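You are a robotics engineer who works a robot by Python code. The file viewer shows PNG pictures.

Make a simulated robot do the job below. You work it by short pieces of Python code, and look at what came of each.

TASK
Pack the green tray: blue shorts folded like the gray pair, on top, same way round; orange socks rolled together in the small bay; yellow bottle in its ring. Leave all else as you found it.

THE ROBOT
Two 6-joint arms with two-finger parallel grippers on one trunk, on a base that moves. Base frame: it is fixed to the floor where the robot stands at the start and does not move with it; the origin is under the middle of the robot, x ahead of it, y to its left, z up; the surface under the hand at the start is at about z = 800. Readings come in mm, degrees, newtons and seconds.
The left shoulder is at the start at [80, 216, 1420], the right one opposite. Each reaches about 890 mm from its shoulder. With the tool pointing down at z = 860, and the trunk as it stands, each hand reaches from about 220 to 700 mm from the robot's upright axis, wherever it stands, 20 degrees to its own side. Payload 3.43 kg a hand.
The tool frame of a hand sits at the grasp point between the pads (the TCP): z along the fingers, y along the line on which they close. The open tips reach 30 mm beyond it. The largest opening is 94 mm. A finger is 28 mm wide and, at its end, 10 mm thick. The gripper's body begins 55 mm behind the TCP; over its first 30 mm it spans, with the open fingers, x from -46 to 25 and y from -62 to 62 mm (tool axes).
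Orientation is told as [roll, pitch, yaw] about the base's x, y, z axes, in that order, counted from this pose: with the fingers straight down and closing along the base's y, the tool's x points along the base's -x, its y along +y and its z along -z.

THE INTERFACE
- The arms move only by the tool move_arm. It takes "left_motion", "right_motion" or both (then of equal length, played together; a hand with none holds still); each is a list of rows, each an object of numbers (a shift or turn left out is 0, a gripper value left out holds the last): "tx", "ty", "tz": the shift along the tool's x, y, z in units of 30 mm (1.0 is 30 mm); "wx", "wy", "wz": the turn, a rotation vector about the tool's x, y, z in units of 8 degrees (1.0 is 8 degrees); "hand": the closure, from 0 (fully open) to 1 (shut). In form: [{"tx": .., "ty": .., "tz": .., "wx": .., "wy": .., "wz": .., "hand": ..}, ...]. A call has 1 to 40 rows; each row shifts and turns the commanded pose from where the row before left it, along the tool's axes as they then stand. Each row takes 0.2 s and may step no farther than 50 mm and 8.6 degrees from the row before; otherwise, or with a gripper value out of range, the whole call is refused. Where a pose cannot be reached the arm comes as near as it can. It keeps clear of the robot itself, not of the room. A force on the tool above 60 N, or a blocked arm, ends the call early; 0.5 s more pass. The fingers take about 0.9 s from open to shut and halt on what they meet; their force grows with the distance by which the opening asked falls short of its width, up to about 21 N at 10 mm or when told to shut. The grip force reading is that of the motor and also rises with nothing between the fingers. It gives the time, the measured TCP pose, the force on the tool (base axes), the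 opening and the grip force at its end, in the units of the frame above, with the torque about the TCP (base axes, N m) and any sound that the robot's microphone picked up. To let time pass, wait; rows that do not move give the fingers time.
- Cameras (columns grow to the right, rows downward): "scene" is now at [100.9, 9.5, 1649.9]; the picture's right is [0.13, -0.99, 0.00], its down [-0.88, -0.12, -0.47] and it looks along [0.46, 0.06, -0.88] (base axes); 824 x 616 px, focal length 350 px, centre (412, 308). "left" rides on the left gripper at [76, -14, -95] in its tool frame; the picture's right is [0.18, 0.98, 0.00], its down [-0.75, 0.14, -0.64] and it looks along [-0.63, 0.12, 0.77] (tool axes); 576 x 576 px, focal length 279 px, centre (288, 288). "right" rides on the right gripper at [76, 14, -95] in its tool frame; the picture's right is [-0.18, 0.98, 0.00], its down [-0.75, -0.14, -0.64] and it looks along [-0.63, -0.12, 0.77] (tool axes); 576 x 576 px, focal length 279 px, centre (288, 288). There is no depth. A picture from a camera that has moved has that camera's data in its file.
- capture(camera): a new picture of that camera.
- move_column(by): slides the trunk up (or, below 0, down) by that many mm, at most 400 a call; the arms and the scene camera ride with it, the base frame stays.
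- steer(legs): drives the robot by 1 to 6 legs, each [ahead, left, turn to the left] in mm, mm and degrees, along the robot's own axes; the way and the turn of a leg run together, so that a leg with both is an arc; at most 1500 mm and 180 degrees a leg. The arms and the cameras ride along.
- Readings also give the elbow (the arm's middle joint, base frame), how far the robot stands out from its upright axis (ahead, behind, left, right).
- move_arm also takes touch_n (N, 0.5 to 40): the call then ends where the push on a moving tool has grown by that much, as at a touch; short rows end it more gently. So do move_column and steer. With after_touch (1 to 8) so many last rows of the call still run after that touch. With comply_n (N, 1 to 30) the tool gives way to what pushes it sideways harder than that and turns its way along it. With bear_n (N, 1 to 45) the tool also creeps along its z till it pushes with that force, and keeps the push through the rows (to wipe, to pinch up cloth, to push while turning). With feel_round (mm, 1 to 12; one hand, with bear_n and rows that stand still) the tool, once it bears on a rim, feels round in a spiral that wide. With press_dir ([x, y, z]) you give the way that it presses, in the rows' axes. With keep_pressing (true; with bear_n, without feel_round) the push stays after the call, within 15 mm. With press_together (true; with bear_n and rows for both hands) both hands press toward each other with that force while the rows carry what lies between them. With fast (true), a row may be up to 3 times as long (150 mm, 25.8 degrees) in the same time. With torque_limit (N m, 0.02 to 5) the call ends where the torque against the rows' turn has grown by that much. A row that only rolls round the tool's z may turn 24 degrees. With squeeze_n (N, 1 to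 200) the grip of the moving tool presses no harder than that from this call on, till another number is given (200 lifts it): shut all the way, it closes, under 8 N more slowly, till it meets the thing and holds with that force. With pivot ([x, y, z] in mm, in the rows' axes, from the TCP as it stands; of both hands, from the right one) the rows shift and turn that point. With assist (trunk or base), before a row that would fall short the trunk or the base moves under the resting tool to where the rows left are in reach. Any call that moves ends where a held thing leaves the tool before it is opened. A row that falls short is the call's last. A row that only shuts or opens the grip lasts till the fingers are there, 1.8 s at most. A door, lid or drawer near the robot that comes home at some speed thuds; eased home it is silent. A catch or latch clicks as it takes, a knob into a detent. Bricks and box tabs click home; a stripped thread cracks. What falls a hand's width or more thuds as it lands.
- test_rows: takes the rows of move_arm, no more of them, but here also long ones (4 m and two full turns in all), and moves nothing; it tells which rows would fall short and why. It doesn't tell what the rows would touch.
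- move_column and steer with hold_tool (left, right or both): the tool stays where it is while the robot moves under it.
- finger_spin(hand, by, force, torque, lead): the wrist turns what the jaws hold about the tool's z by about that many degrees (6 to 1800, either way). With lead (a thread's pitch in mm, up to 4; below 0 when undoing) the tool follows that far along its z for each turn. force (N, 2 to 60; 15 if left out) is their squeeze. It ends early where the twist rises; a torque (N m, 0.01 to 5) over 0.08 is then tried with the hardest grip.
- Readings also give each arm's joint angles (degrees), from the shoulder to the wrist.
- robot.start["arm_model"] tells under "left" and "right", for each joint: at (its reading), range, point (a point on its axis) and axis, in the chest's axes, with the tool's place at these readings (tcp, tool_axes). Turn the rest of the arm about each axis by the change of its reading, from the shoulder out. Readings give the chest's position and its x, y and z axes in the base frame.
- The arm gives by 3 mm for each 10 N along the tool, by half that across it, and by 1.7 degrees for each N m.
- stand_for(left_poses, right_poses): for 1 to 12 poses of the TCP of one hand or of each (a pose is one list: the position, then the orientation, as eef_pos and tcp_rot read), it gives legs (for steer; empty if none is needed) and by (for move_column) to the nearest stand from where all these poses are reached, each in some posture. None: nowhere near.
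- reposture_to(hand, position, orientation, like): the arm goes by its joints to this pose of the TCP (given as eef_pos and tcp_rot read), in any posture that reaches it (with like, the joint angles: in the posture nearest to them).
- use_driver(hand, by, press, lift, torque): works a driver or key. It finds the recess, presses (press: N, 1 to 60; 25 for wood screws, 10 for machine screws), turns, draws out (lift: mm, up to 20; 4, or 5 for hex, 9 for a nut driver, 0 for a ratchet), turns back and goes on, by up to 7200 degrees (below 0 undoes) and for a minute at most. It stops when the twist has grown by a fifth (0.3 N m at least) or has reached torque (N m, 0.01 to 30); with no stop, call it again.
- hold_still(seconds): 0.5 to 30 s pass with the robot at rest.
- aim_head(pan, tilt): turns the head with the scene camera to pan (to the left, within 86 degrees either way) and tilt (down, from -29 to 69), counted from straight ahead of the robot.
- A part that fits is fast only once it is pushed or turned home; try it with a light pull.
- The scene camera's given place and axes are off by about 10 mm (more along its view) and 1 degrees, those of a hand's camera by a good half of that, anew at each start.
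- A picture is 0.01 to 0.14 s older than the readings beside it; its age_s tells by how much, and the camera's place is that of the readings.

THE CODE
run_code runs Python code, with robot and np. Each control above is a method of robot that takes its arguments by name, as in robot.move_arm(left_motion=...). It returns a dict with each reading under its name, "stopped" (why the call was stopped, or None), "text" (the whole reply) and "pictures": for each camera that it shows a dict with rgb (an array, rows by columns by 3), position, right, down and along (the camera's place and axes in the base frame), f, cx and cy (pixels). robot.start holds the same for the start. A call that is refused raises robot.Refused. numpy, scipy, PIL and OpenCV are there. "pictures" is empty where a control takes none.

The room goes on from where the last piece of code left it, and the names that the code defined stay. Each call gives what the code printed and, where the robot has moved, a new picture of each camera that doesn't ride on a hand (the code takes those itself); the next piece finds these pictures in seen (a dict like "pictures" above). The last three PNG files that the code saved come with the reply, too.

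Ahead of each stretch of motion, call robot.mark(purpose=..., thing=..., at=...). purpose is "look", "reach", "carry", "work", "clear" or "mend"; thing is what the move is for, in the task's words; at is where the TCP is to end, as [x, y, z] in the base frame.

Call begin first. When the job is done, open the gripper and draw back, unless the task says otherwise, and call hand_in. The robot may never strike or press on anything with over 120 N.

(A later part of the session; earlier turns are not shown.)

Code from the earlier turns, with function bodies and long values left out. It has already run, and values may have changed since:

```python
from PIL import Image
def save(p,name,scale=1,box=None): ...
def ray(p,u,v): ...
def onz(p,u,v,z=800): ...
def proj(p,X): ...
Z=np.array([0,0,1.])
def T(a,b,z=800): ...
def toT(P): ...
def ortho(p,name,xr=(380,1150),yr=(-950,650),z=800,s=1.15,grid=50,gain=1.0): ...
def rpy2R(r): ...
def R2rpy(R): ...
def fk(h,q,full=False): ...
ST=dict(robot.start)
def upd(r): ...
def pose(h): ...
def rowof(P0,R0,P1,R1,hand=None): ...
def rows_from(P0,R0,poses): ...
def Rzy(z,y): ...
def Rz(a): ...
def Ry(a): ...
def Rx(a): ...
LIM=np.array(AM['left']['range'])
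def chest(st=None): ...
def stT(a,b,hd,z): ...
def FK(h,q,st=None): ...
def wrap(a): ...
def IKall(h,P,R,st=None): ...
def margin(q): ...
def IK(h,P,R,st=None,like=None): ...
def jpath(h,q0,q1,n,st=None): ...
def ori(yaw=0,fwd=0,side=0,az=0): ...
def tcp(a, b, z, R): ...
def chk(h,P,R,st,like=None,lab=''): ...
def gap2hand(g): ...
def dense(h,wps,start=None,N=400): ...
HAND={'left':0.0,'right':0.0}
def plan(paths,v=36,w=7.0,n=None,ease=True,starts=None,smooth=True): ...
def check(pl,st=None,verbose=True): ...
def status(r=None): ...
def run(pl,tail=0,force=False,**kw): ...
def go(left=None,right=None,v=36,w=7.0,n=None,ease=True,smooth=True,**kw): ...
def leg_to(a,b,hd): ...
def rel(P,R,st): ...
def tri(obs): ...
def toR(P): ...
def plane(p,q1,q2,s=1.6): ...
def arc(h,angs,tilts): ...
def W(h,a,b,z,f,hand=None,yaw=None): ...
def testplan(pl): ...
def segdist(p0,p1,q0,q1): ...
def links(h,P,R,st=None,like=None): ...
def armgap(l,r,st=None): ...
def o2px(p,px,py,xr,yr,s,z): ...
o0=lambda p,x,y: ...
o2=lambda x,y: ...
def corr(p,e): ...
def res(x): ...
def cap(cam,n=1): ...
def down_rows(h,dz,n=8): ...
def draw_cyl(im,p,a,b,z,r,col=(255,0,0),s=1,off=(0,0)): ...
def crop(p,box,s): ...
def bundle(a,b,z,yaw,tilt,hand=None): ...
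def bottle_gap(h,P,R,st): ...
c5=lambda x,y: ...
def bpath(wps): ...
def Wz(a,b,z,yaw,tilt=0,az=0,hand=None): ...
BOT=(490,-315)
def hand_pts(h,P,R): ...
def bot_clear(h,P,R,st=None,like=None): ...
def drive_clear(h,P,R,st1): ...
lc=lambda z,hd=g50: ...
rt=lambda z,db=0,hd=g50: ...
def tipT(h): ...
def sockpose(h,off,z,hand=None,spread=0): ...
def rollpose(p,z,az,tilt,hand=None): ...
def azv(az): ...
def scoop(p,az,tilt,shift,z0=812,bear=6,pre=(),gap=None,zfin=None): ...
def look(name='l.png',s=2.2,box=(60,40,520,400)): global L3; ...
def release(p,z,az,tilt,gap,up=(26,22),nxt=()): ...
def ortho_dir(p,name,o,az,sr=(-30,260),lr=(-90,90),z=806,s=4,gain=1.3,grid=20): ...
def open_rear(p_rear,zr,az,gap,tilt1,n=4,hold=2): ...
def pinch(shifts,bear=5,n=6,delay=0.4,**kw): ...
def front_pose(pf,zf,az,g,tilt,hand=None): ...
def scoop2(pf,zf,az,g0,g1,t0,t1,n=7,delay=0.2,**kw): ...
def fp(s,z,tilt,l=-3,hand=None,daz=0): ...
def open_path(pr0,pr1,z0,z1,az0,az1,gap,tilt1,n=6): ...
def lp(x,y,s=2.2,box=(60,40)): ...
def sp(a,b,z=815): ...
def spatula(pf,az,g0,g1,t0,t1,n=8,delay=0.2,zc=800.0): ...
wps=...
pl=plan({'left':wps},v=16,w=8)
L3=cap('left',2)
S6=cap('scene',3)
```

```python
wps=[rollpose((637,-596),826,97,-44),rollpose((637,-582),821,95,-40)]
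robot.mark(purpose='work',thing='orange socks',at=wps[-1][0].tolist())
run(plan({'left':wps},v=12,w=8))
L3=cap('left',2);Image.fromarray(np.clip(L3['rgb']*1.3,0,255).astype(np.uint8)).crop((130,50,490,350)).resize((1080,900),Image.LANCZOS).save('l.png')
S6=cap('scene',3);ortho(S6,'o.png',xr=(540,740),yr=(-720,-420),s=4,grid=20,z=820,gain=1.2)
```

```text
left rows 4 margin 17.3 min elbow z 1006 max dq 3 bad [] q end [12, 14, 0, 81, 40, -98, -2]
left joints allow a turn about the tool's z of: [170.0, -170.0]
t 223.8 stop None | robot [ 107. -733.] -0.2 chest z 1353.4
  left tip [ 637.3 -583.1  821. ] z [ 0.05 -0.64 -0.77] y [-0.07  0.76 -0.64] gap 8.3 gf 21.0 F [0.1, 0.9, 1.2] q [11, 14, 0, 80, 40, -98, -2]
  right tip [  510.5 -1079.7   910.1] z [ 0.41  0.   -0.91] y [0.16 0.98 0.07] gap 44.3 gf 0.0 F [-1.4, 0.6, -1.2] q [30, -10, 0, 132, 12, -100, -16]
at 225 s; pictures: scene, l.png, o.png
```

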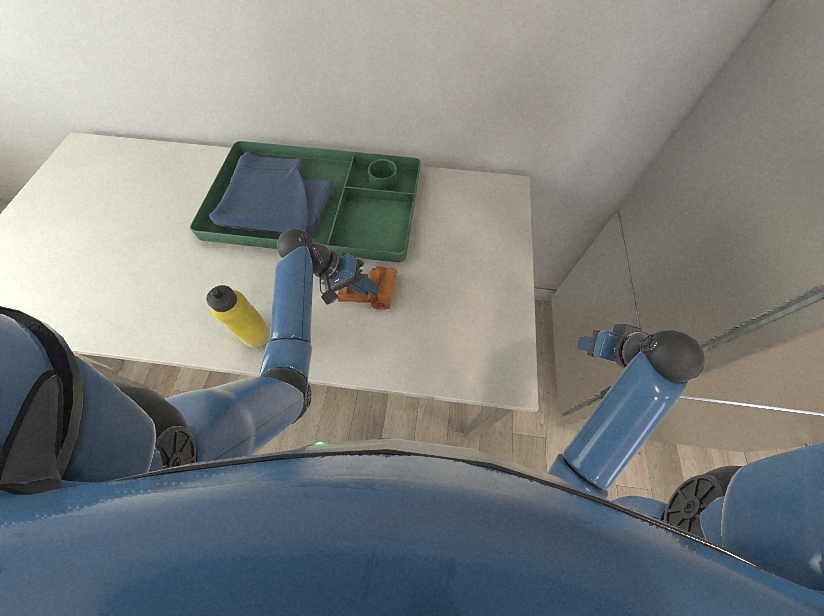

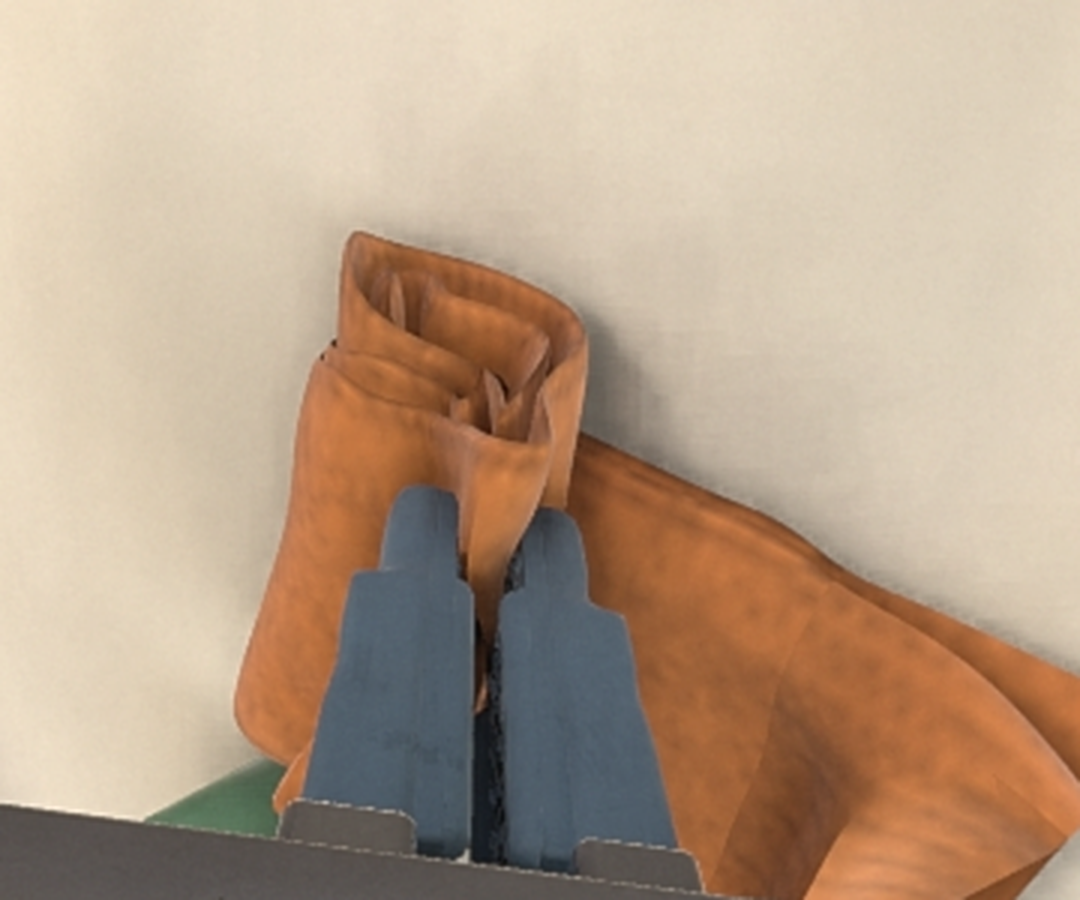

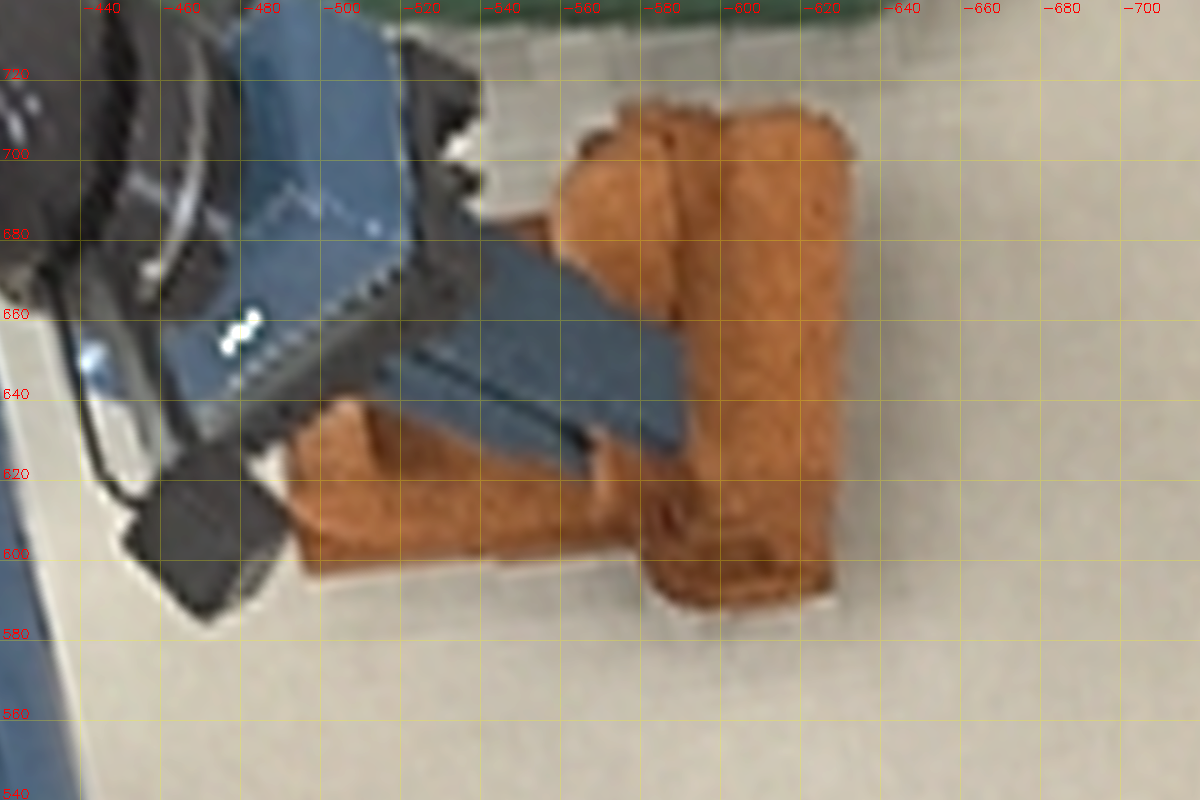

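```python
pr=np.array([637.3,-583.1])-azv(95)*4.15*np.cos(np.radians(40))
ps=open_path(pr,pr+np.array([2,4.]),823.5,824,95,92,52,4,6)
P,R,hd=ps[-1]
ps+=[(P-Z*5,R,hd),(P-Z*10,R,hd),(P-Z*12,R,hd),(P-Z*12,R,hd)]
run({'left':ps})
look('l1.png',2.0)
```

```text
0 8 -40 front pad z 818.2 outer 811.7
1 16 -33 front pad z 815.3 outer 809.9
2 23 -25 front pad z 814.0 outer 809.8
3 30 -18 front pad z 814.7 outer 811.6
4 37 -11 front pad z 817.1 outer 815.2
5 45 -3 front pad z 821.4 outer 820.8
6 52 4 front pad z 827.6 outer 828.3
left rows 11 margin 9.8 min elbow z 1011 max dq 8 bad [] q end [-7, 16, 0, 86, -4, -103, 8]
left joints allow a turn about the tool's z of: [180.0, -160.0]
t 227.0 stop None | robot [ 107. -733.] -0.2 chest z 1353.5
  left tip [ 638.7 -556.3  816.8] z [ 0.    0.07 -1.  ] y [-0.04  1.    0.07] gap 52.4 gf 0.0 F [-1.0, -1.3, 8.3] q [-6, 16, 0, 87, -4, -103, 8]
  right tip [  509.8 -1079.9   910.2] z [ 0.41  0.   -0.91] y [0.16 0.98 0.07] gap 44.3 gf 0.1 F [-1.5, 0.5, -1.2] q [30, -10, 0, 132, 12, -100, -16]
at 227 s; pictures: scene, l1.png
```

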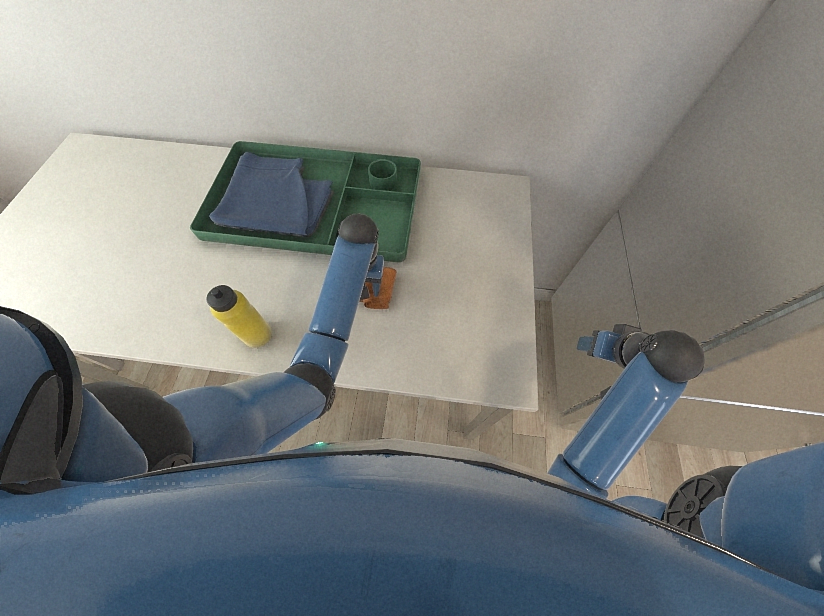

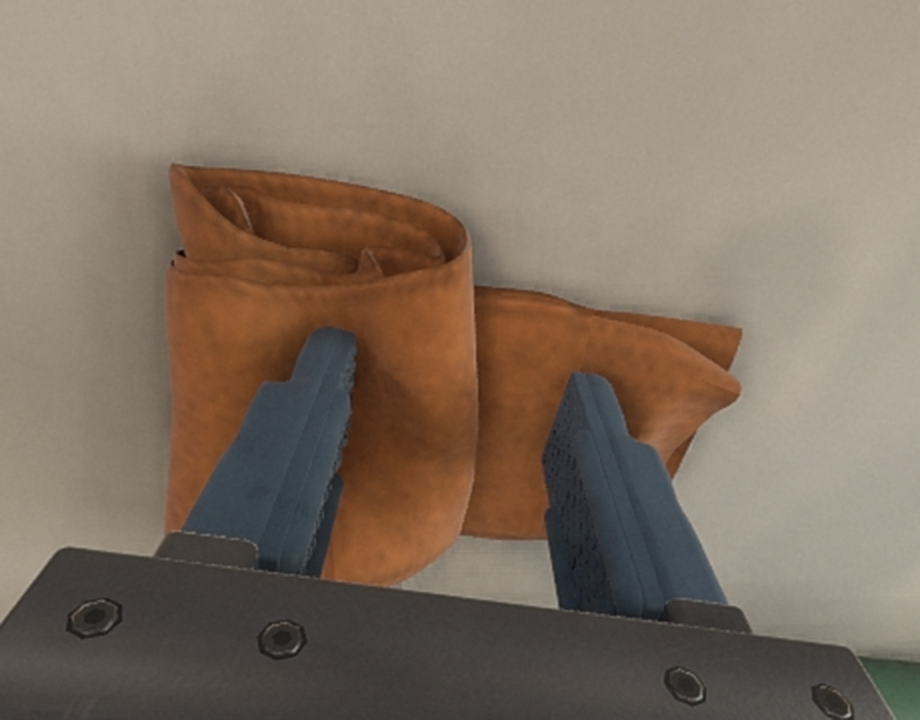

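```python
P,R=pose('left');hd=HAND['left']
run({'left':[(P+Z*k,R,hd) for k in (1,4,8,13,19,26,33,36)]})
look('l1.png',2.0)
ortho(L3,'o1.png',xr=(560,730),yr=(-680,-460),s=4.5,grid=20,z=822,gain=1.2)
```

```text
left rows 8 margin 5.5 min elbow z 1016 max dq 1 bad [] q end [-6, 17, 0, 92, -4, -109, 8]
left joints allow a turn about the tool's z of: [180.0, -160.0]
t 229.1 stop None | robot [ 107. -733.] -0.2 chest z 1353.4
  left tip [ 638.8 -556.3  848.7] z [-0.    0.07 -1.  ] y [-0.04  1.    0.07] gap 52.4 gf 0.0 F [-0.4, 0.0, -0.6] q [-7, 17, 0, 92, -4, -109, 8]
  right tip [  510.7 -1079.5   910.1] z [ 0.41  0.   -0.91] y [0.16 0.98 0.07] gap 44.3 gf 0.2 F [-1.3, 0.5, -1.3] q [30, -10, 0, 132, 12, -100, -16]
at 229 s; pictures: scene, l1.png, o1.png
```

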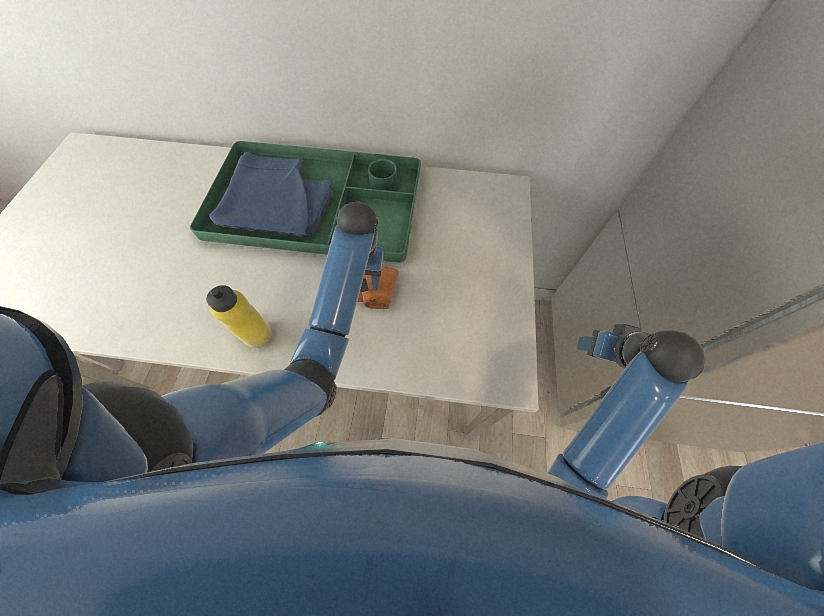

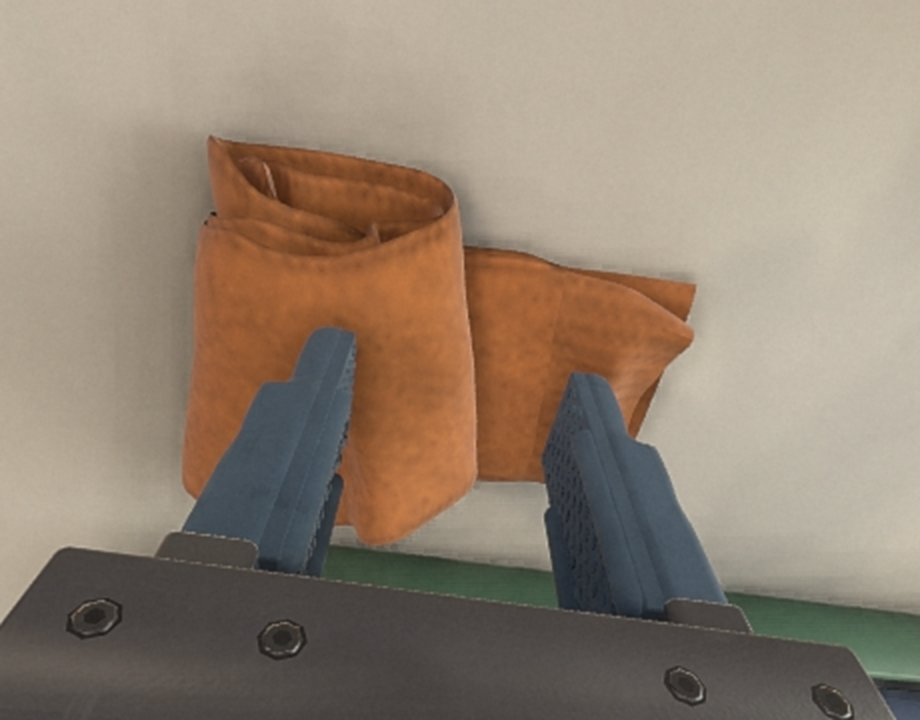

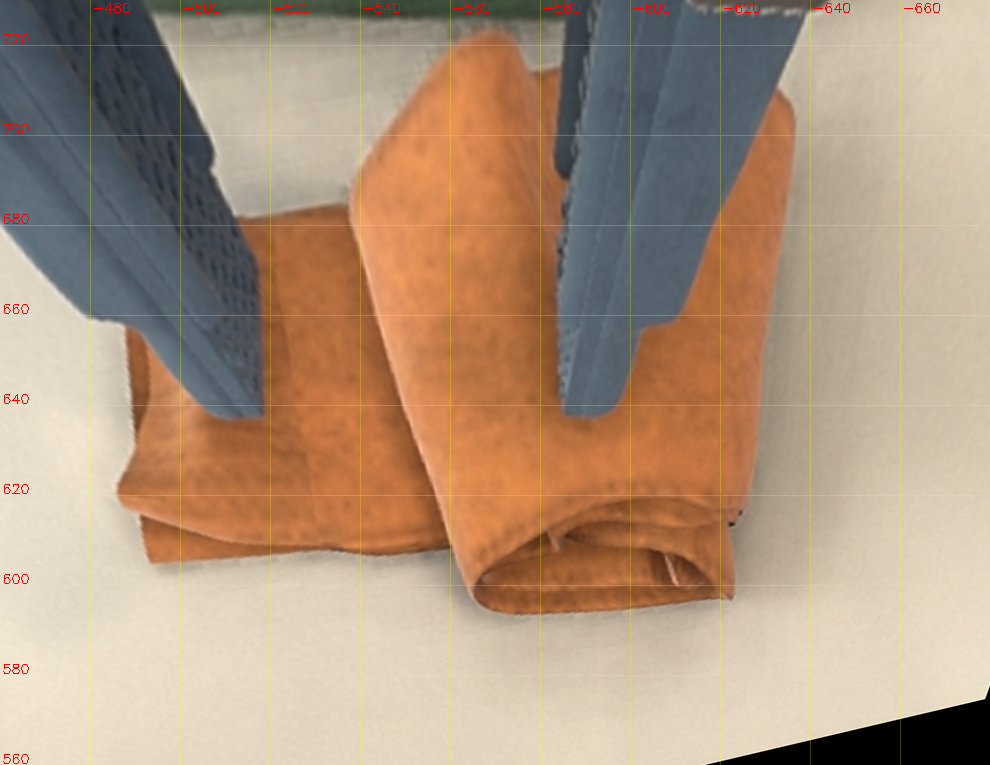

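```python
print(LIM)
RING=np.array([1042.,-543.]); 
def bpose(ab,z,psi,tau,flip):
    R=ori(psi+(180 if flip else 0),tau,0,psi); return T(ab[0],ab[1],z),R
def best(h,P,R,st):
    so=IKall(h,P,R,st)
    if not so: return -99,None
    q=max(so,key=margin); return margin(q),q
for h in ('left','right'):
  for tau in (50,65,80):
    zg={50:958,65:945,80:935}[tau]
    for flip in (0,1):
      for zc in (1250,1350,1450):
        st=stT(250,-580,0,zc)
        pk=[(psi,round(best(h,*bpose(BOT,zg,psi,tau,flip),st)[0])) for psi in range(-90,121,30)]
        pl_=[(psi,round(best(h,*bpose(RING,zg+4,psi,tau,flip),st)[0])) for psi in range(-30,31,15)]
        pk=[x for x in pk if x[1]>3]; pl_=[x for x in pl_ if x[1]>3]
        if pk or pl_: print(h,tau,flip,zc,'pick',pk,'place',pl_)
```

```text
[[-107.  107.]
 [ -66.  124.]
 [   0.    0.]
 [   2.  147.]
 [-164.  164.]
 [-115.  115.]
 [-172.  172.]]
left 50 0 1250 pick [] place [(-30, 51), (-15, 52), (0, 51), (15, 47), (30, 43)]
left 50 0 1350 pick [] place [(-30, 53), (-15, 56), (0, 53), (15, 44), (30, 21)]
left 50 0 1450 pick [(-30, 12), (0, 16), (30, 14), (60, 14)] place [(-15, 25), (0, 15)]
left 50 1 1250 pick [] place [(-30, 13), (0, 10), (15, 29), (30, 43)]
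left 50 1 1350 pick [] place [(-30, 19), (0, 16), (15, 40), (30, 21)]
left 50 1 1450 pick [(-30, 12), (0, 16), (30, 14), (60, 14)] place [(0, 15)]
left 65 0 1250 pick [] place [(-30, 68), (-15, 72), (0, 69), (15, 61), (30, 46)]
left 65 0 1350 pick [] place [(-30, 52), (-15, 55), (0, 52), (15, 42)]
left 65 0 1450 pick [(0, 5), (30, 8), (60, 5)] place []
left 65 1 1250 pick [] place [(-30, 20), (0, 17), (15, 40), (30, 46)]
left 65 1 1350 pick [] place [(-30, 35), (0, 31), (15, 42)]
left 65 1 1450 pick [(0, 5), (30, 8), (60, 5)] place []
left 80 0 1250 pick [] place [(-30, 65), (-15, 68), (0, 66), (15, 56), (30, 37)]
left 80 0 1350 pick [] place [(-30, 41), (-15, 46), (0, 42), (15, 23)]
left 80 0 1450 pick [(0, 11), (30, 12)] place []
left 80 1 1250 pick [] place [(-30, 42), (0, 38), (15, 56), (30, 37)]
left 80 1 1350 pick [] place [(-30, 41), (-15, 46), (0, 42), (15, 23)]
left 80 1 1450 pick [(0, 11), (30, 12)] place []
right 50 0 1250 pick [(0, 4), (30, 20), (60, 23), (90, 25), (120, 16)] place [(-30, 17), (-15, 46), (0, 54), (15, 56), (30, 55)]
right 50 0 1350 pick [(0, 14), (30, 20), (60, 30), (90, 35), (120, 28)] place [(-15, 18), (0, 40), (15, 46), (30, 44)]
right 50 0 1450 pick [(-30, 13), (0, 17), (30, 20), (60, 30), (90, 43), (120, 41)] place []
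right 50 1 1250 pick [(0, 4), (30, 20), (60, 4), (90, 11), (120, 16)] place [(-30, 17), (-15, 39), (0, 19), (30, 7)]
right 50 1 1350 pick [(0, 14), (30, 20), (60, 8), (90, 18), (120, 28)] place [(-15, 18), (0, 28), (30, 11)]
right 50 1 1450 pick [(-30, 13), (0, 17), (30, 20), (60, 14), (90, 26), (120, 41)] place []
right 65 0 1250 pick [(0, 12), (30, 17), (60, 24), (90, 26), (120, 29)] place [(-15, 48), (0, 60), (15, 65), (30, 63)]
right 65 0 1350 pick [(0, 14), (30, 17), (60, 29), (90, 39), (120, 38)] place [(0, 39), (15, 46), (30, 44)]
right 65 0 1450 pick [(0, 14), (30, 17), (60, 29), (90, 46), (120, 47)] place []
right 65 1 1250 pick [(0, 12), (30, 17), (60, 9), (90, 18), (120, 29)] place [(-15, 48), (0, 28), (30, 12)]
right 65 1 1350 pick [(0, 14), (30, 17), (60, 18), (90, 30), (120, 38)] place [(0, 39), (15, 8), (30, 27)]
right 65 1 1450 pick [(0, 14), (30, 17), (60, 29), (90, 46), (120, 47)] place []
right 80 0 1250 pick [(0, 12), (30, 15), (60, 28), (90, 31), (120, 39)] place [(-15, 41), (0, 55), (15, 61), (30, 59)]
right 80 0 1350 pick [(0, 12), (30, 15), (60, 28), (90, 47), (120, 44)] place [(0, 19), (15, 34), (30, 31)]
right 80 0 1450 pick [(0, 12), (30, 15), (60, 28), (90, 47), (120, 46)] place []
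right 80 1 1250 pick [(0, 12), (30, 15), (60, 22), (90, 31), (120, 39)] place [(-15, 41), (0, 54), (15, 12), (30, 33)]
right 80 1 1350 pick [(0, 12), (30, 15), (60, 28), (90, 47), (120, 44)] place [(0, 19), (15, 34), (30, 31)]
right 80 1 1450 pick [(0, 12), (30, 15), (60, 28), (90, 47), (120, 46)] place []
at 229 s; pictures: none, as the robot has not moved
```

```python
for zc in (1400,1430,1460,1490):
    print('--- trunk',zc)
    st0=stT(107,-733,0,zc); st1=stT(252,-595,0,zc)
    for lab,st,w in (('hang0',st0,rollpose((650,-590),930,95,0)),('hang0b',st0,rollpose((650,-590),970,95,0)),('hang1',st1,rollpose((795,-452),970,95,0)),('over',st1,rollpose((850,-500),960,95,0)),('back',st1,rollpose((850,-570),860,95,0)),('laid',st1,rollpose((845,-520),826,100,-28))):
        q=IK('left',w[0],w[1],st)
        if q is None: print(lab,'unreach'); continue
        print(lab,round(margin(q)),q.round().astype(int).tolist(),'bot',bot_clear('left',w[0],w[1],st))
```

```text
--- trunk 1400
hang0 2 [-9, 21, 0, 93, 0, -113, 14] bot 186
hang0b -5 [-9, 23, 0, 97, 0, -120, 14] bot 184
hang1 -5 [-9, 23, 0, 97, 0, -120, 14] bot 39
over 3 [-13, 32, 0, 80, 0, -112, 18] bot 87
back 23 [-20, 34, 0, 58, 0, -92, 25] bot 112
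laid 33 [-4, 24, 0, 64, 27, -82, 11] bot 34
--- trunk 1430
hang0 7 [-9, 19, 0, 89, 0, -108, 14] bot 197
hang0b 0 [-9, 21, 0, 94, 0, -115, 14] bot 196
hang1 0 [-9, 21, 0, 94, 0, -115, 14] bot 58
over 8 [-13, 31, 0, 76, 0, -107, 18] bot 106
back 29 [-20, 35, 0, 51, 0, -86, 25] bot 140
laid 39 [-4, 25, 0, 56, 28, -76, 8] bot 61
--- trunk 1460
hang0 12 [-9, 19, 0, 84, 0, -103, 14] bot 208
hang0b 5 [-9, 20, 0, 90, 0, -110, 14] bot 211
hang1 5 [-9, 20, 0, 90, 0, -110, 14] bot 77
over 13 [-13, 30, 0, 72, 0, -102, 18] bot 125
back 36 [-20, 37, 0, 42, 0, -79, 25] bot 175
laid 45 [-4, 27, 0, 47, 29, -70, 5] bot 96
--- trunk 1490
hang0 17 [-9, 18, 0, 80, 0, -98, 14] bot 218
hang0b 10 [-9, 19, 0, 86, 0, -105, 14] bot 224
hang1 10 [-9, 19, 0, 86, 0, -105, 14] bot 100
over 18 [-13, 30, 0, 67, 0, -97, 18] bot 148
back 24 [-20, 42, 0, 26, 0, -68, 25] bot 226
laid 31 [-4, 32, 0, 33, 31, -61, -1] bot 145
at 229 s; pictures: none, as the robot has not moved
```

```python
AZ6=87; pf=np.array([652,-593.]); g=52; gh=gap2hand(g)
robot.mark(purpose='reach',thing='orange socks',at=front_pose(pf,812,AZ6,11,33)[0].tolist())
wps=[front_pose(pf+np.array([-3,8.]),853,AZ6+1,g,12,gh),front_pose(pf,838,AZ6,g,14,gh),front_pose(pf,815.5,AZ6,g,14,gh)]
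run(plan({'left':wps},v=18,w=8))
look('l1.png',2.0)
```

```text
left rows 8 margin 6.1 min elbow z 1019 max dq 3 bad [] q end [-19, 21, 0, 77, -14, -102, 14]
left joints allow a turn about the tool's z of: [180.0, -150.0]
t 231.1 stop None | robot [ 107. -733.] -0.2 chest z 1353.5
  left tip [ 649.9 -618.2  810.2] z [ 0.01  0.25 -0.97] y [0.05 0.97 0.25] gap 52.5 gf 0.3 F [-0.3, -0.9, 3.8] q [-19, 21, 0, 77, -14, -102, 13]
  right tip [  510.3 -1079.6   910.2] z [ 0.41  0.   -0.91] y [0.16 0.98 0.07] gap 44.3 gf 0.0 F [-1.4, 0.5, -1.1] q [30, -10, 0, 132, 12, -100, -16]
at 231 s; pictures: scene, l1.png
```

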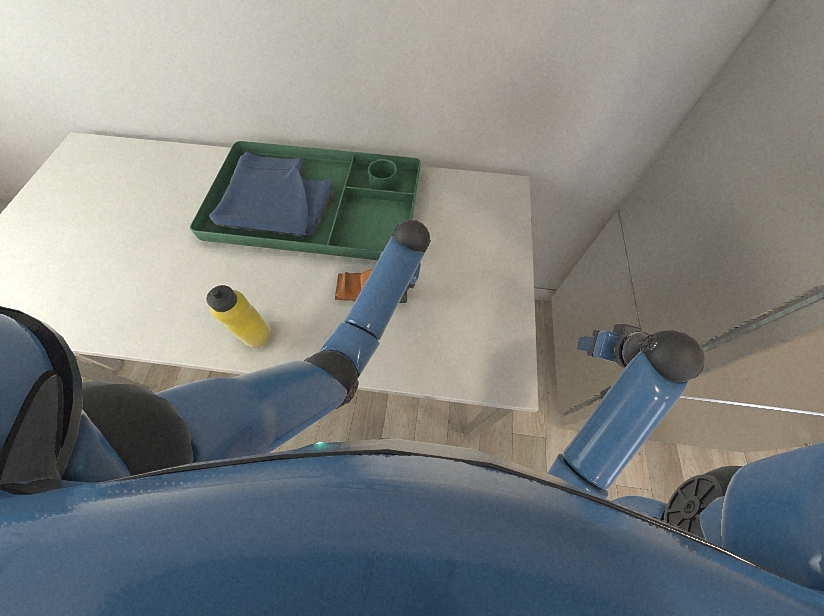

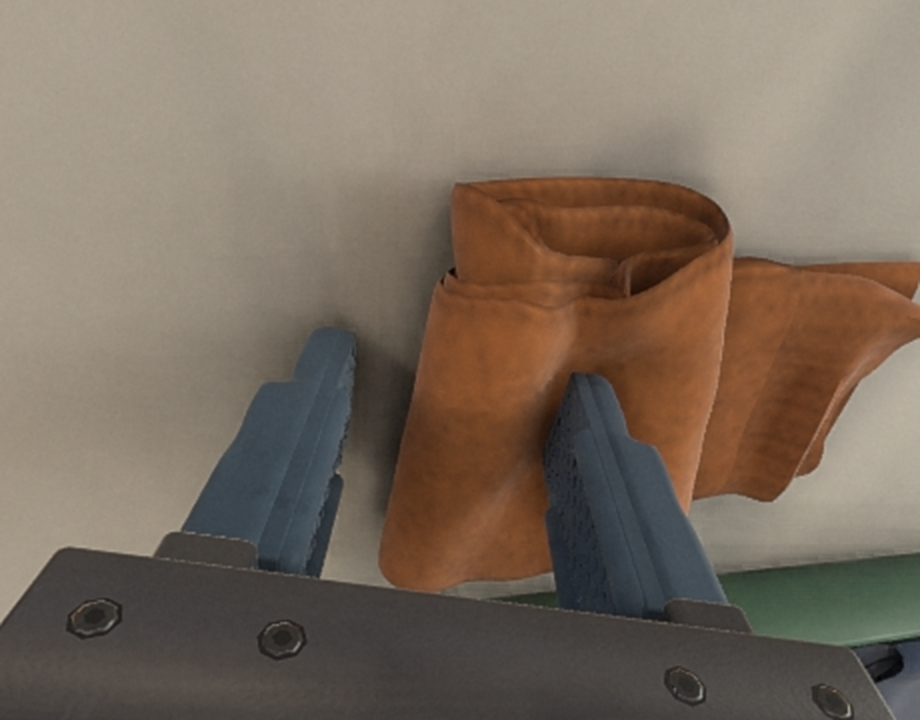

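```python
ps=spatula(pf,AZ6,52,12,14,34)
run({'left':ps})
L3=cap('left',2);Image.fromarray(np.clip(L3['rgb']*1.3,0,255).astype(np.uint8)).crop((130,50,490,350)).resize((1080,900),Image.LANCZOS).save('l.png')
```

```text
48 15 815.0 | 43 17 815.4 | 38 19 815.7 | 33 22 815.8 | 28 24 815.6 | 23 27 815.1 | 18 30 814.1 | 13 33 812.6 | 12 34 812.3 | left rows 11 margin 12.8 min elbow z 1030 max dq 3 bad [] q end [-24, 25, 0, 65, -32, -102, 18]
left joints allow a turn about the tool's z of: [190.0, -150.0]
t 233.9 stop None | robot [ 107. -733.] -0.2 chest z 1353.3
  left tip [ 651.6 -598.4  811.1] z [ 0.04  0.56 -0.83] y [0.04 0.83 0.56] gap 13.0 gf 19.4 F [-0.9, -1.1, 4.7] q [-24, 24, 0, 66, -32, -102, 18]
  right tip [  510.2 -1079.8   910.1] z [ 0.41  0.   -0.91] y [0.16 0.98 0.07] gap 44.3 gf 0.1 F [-1.4, 0.8, -1.2] q [30, -10, 0, 132, 12, -100, -16]
at 234 s; pictures: scene, l.png
```

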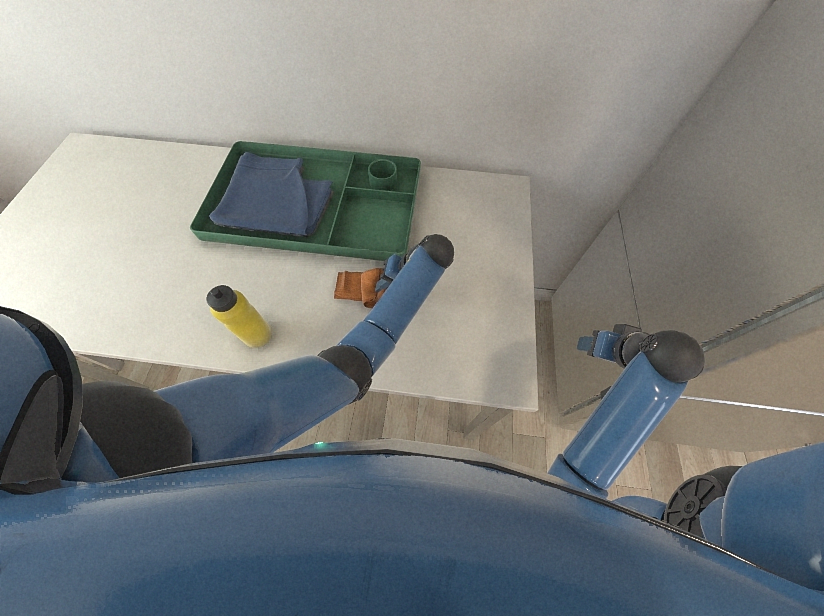

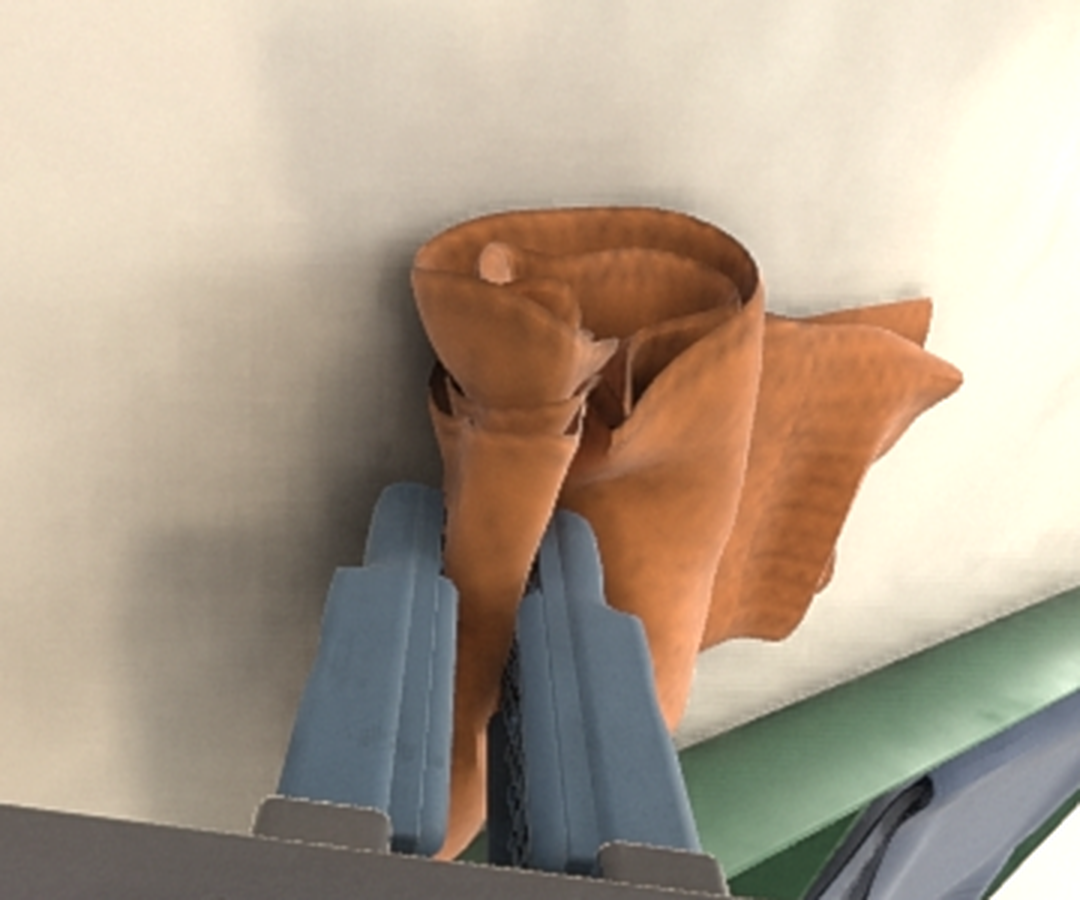

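```python
robot.mark(purpose='carry',thing='orange socks',at=rollpose((848,-520),826,98,-28)[0].tolist())
wps=[rollpose((651,-598),832,88,20),rollpose((650,-588),860,90,3)]
run(plan({'left':wps},v=18,w=8))
look('l1.png',2.0)
```

```text
left rows 6 margin 5.2 min elbow z 1025 max dq 7 bad [] q end [-10, 20, 0, 90, -3, -110, 9]
left joints allow a turn about the tool's z of: [180.0, -160.0]
t 235.7 stop None | robot [ 107. -733.] -0.2 chest z 1353.4
  left tip [ 649.8 -587.7  857.5] z [-0.01  0.05 -1.  ] y [0.   1.   0.05] gap 12.5 gf 17.8 F [-0.5, -0.6, 1.2] q [-10, 20, 0, 89, -3, -110, 9]
  right tip [  510.7 -1079.7   910.1] z [ 0.41  0.   -0.91] y [0.16 0.98 0.07] gap 44.3 gf 0.0 F [-1.5, 0.7, -1.1] q [30, -10, 0, 132, 12, -100, -16]
at 236 s; pictures: scene, l1.png
```

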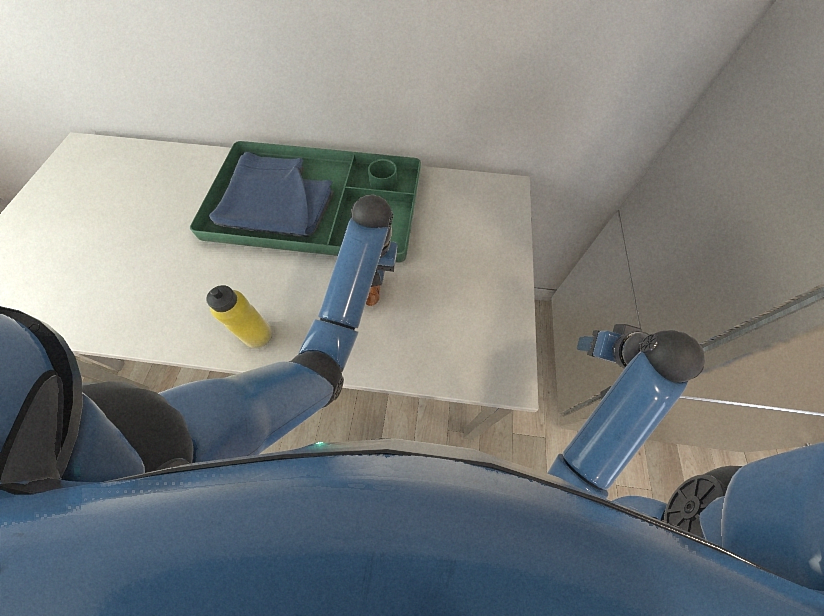

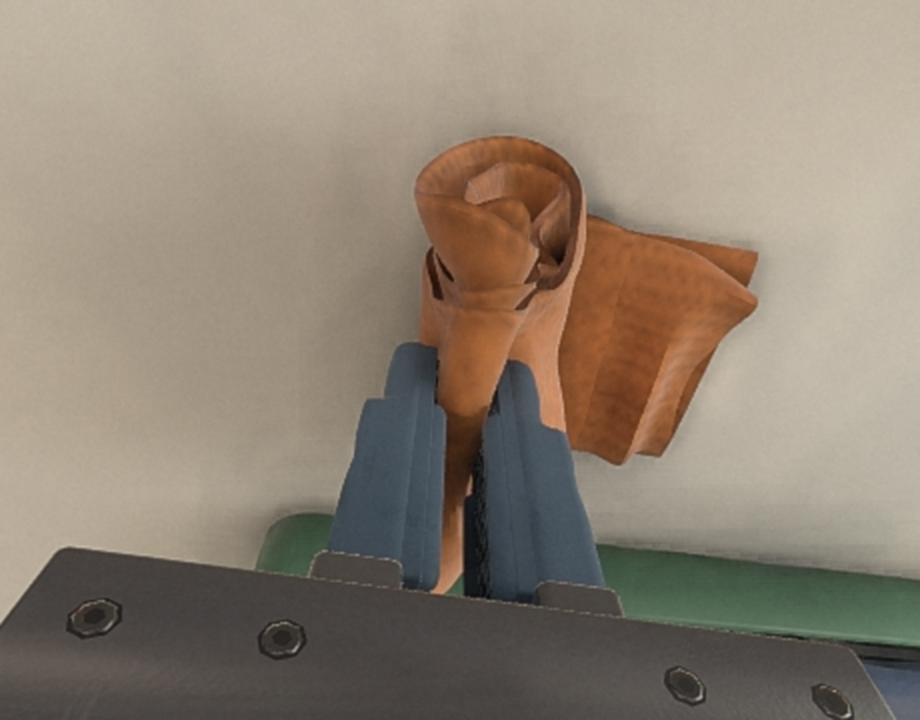

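```python
upd(robot.move_column(by=112)); status()
look('l1.png',2.0)
st1=stT(252,-595,0,ST['chest position'][2])
print(drive_clear('left',*pose('left'),st1))
```

```text
t 238.3 stop None | robot [ 107. -733.] -0.2 chest z 1465.1
  left tip [ 650.2 -587.6  968.3] z [-0.01  0.05 -1.  ] y [-0.    1.    0.05] gap 12.5 gf 17.9 F [-2.5, 0.0, 0.7] q [-10, 20, 0, 89, -3, -110, 9]
  right tip [  510.7 -1079.4  1021.3] z [ 0.4   0.   -0.91] y [0.16 0.98 0.07] gap 44.3 gf 0.1 F [-0.6, 0.4, -2.8] q [30, -10, 0, 132, 12, -100, -16]
[216, 195, 175, 156, 139, 123, 109, 95, 84]
at 239 s; pictures: scene, l1.png
```

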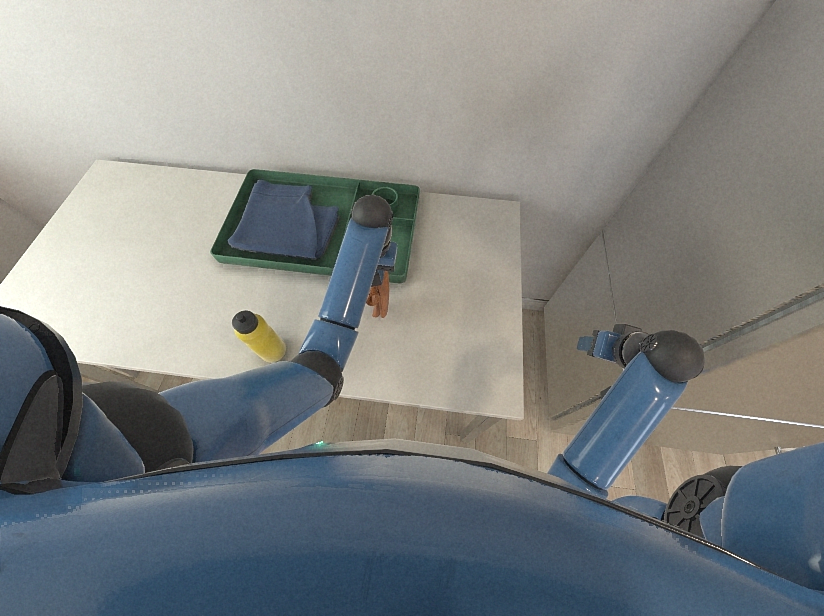

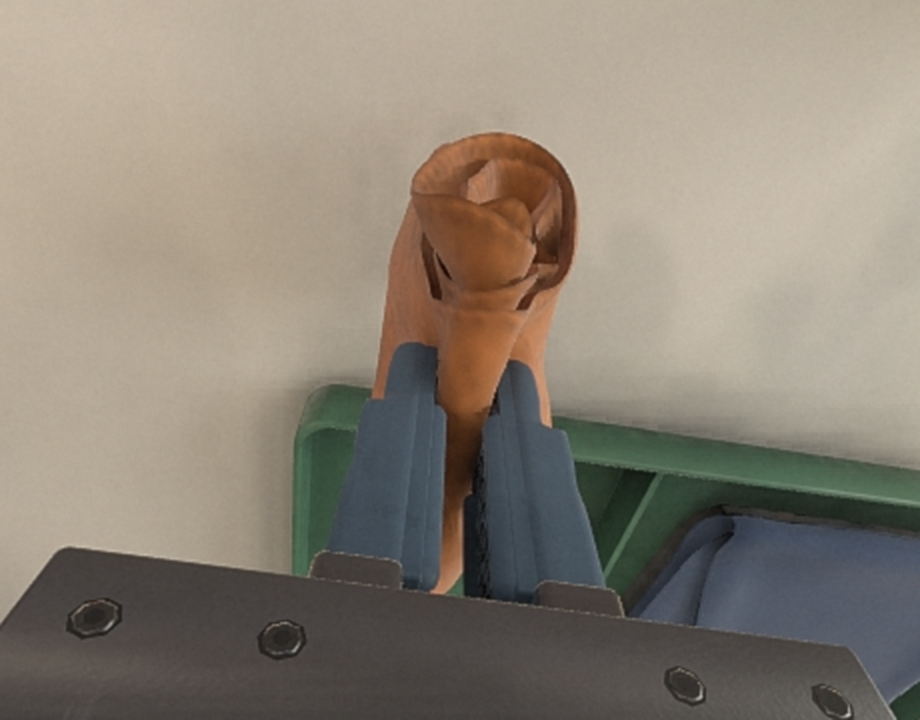

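```python
S6=cap('scene',4)
im=Image.fromarray(np.clip(S6['rgb']*1.3,0,255).astype(np.uint8)).crop((345,255,415,335)).resize((840,960),Image.LANCZOS)
from PIL import ImageDraw
d=ImageDraw.Draw(im)
for z in (820,840,860,880,900,920,940):
    u,v=proj(S6,T(608,-600,z)); x,y=(u-345)*12,(v-255)*12; d.ellipse((x-3,y-3,x+3,y+3),fill='cyan'); d.text((x+60,y-5),str(z),fill='blue')
im.save('s.png')
```

```text
at 240 s; pictures: s.png
```

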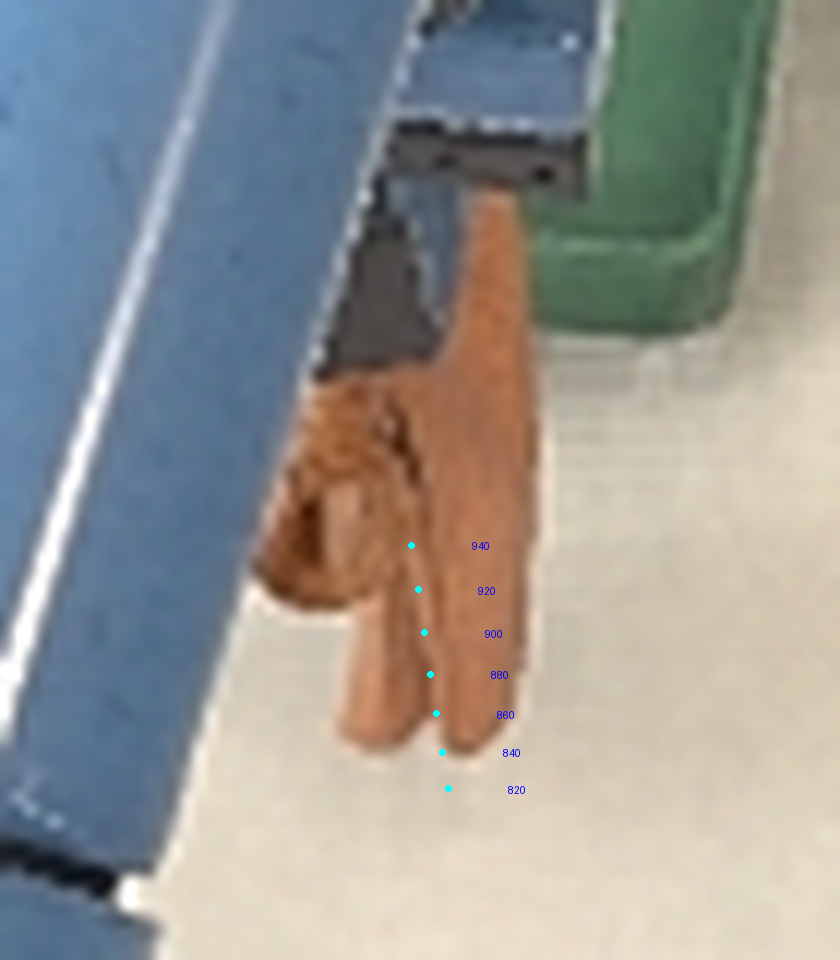

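```python
upd(robot.move_column(by=28))
r=upd(robot.steer(legs=[[22,118,0],[123,18,0]])); status(); print(r['stopped'])
look('l1.png',1.8,(0,0,576,420))
S6=cap('scene',4); save(S6,'s.png',1.5)
```

```text
t 244.0 stop None | robot [ 253. -603.] -0.6 chest z 1493.5
  left tip [ 796.  -454.5  999. ] z [-0.    0.05 -1.  ] y [0.   1.   0.05] gap 12.5 gf 17.5 F [-1.6, 0.3, 0.5] q [-10, 20, 0, 89, -3, -110, 9]
  right tip [ 655.6 -946.5 1050.8] z [ 0.41  0.   -0.91] y [0.16 0.98 0.08] gap 44.3 gf 0.1 F [-1.5, 0.8, -3.4] q [29, -10, 0, 132, 12, -100, -16]
None
at 244 s; pictures: scene, l1.png, s.png
```

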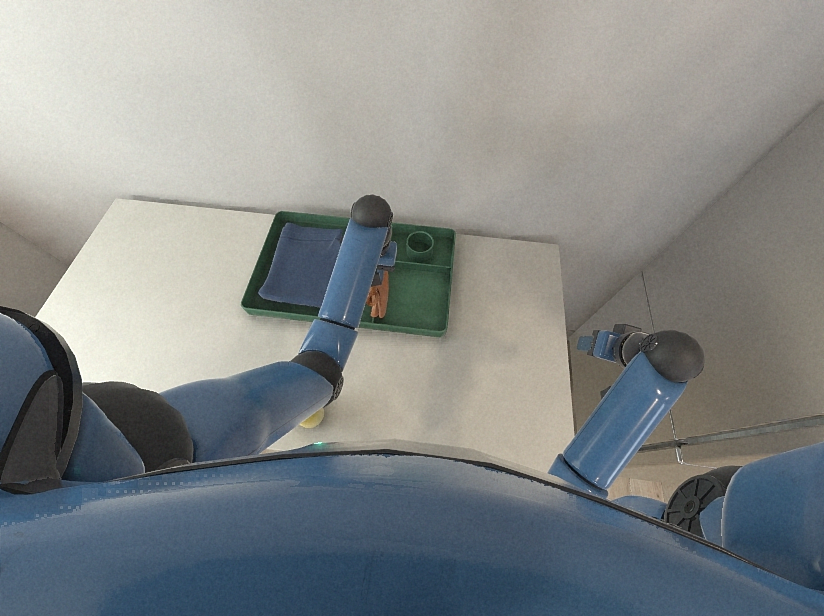

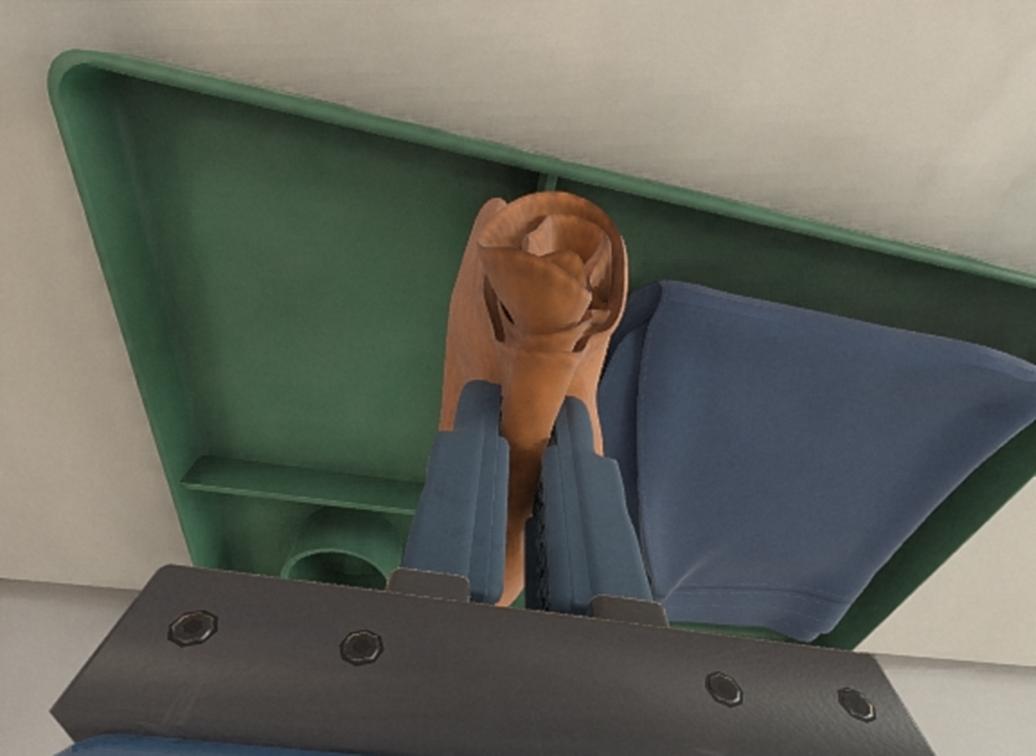

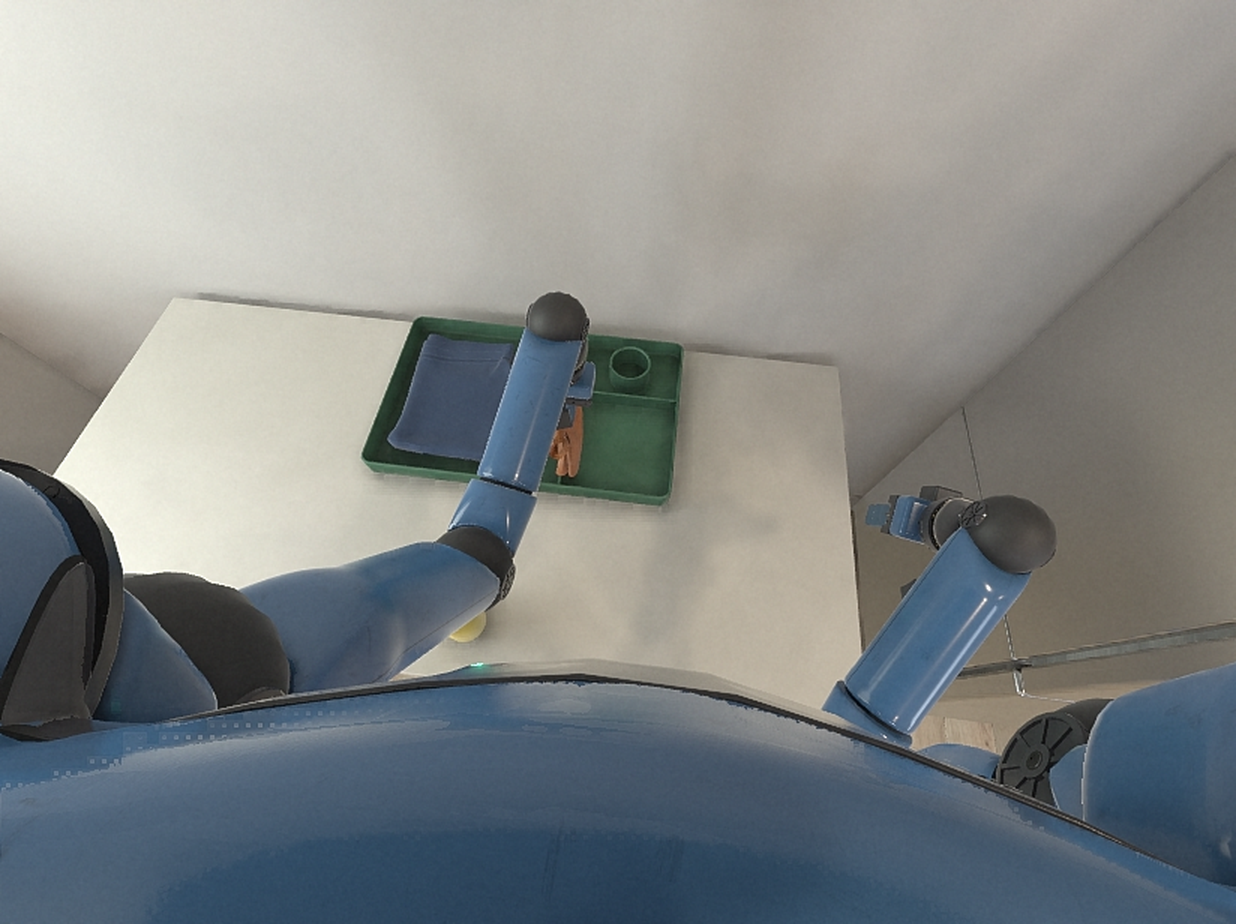

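```python
Sring1=S6; Lring1=L3
ortho(S6,'o.png',xr=(720,1130),yr=(-680,-330),s=2.5,grid=20,z=852,gain=1.3)
ortho(L3,'o1.png',xr=(720,1130),yr=(-680,-330),s=2.5,grid=20,z=852,gain=1.3)
```

```text
at 244 s; pictures: o.png, o1.png
```

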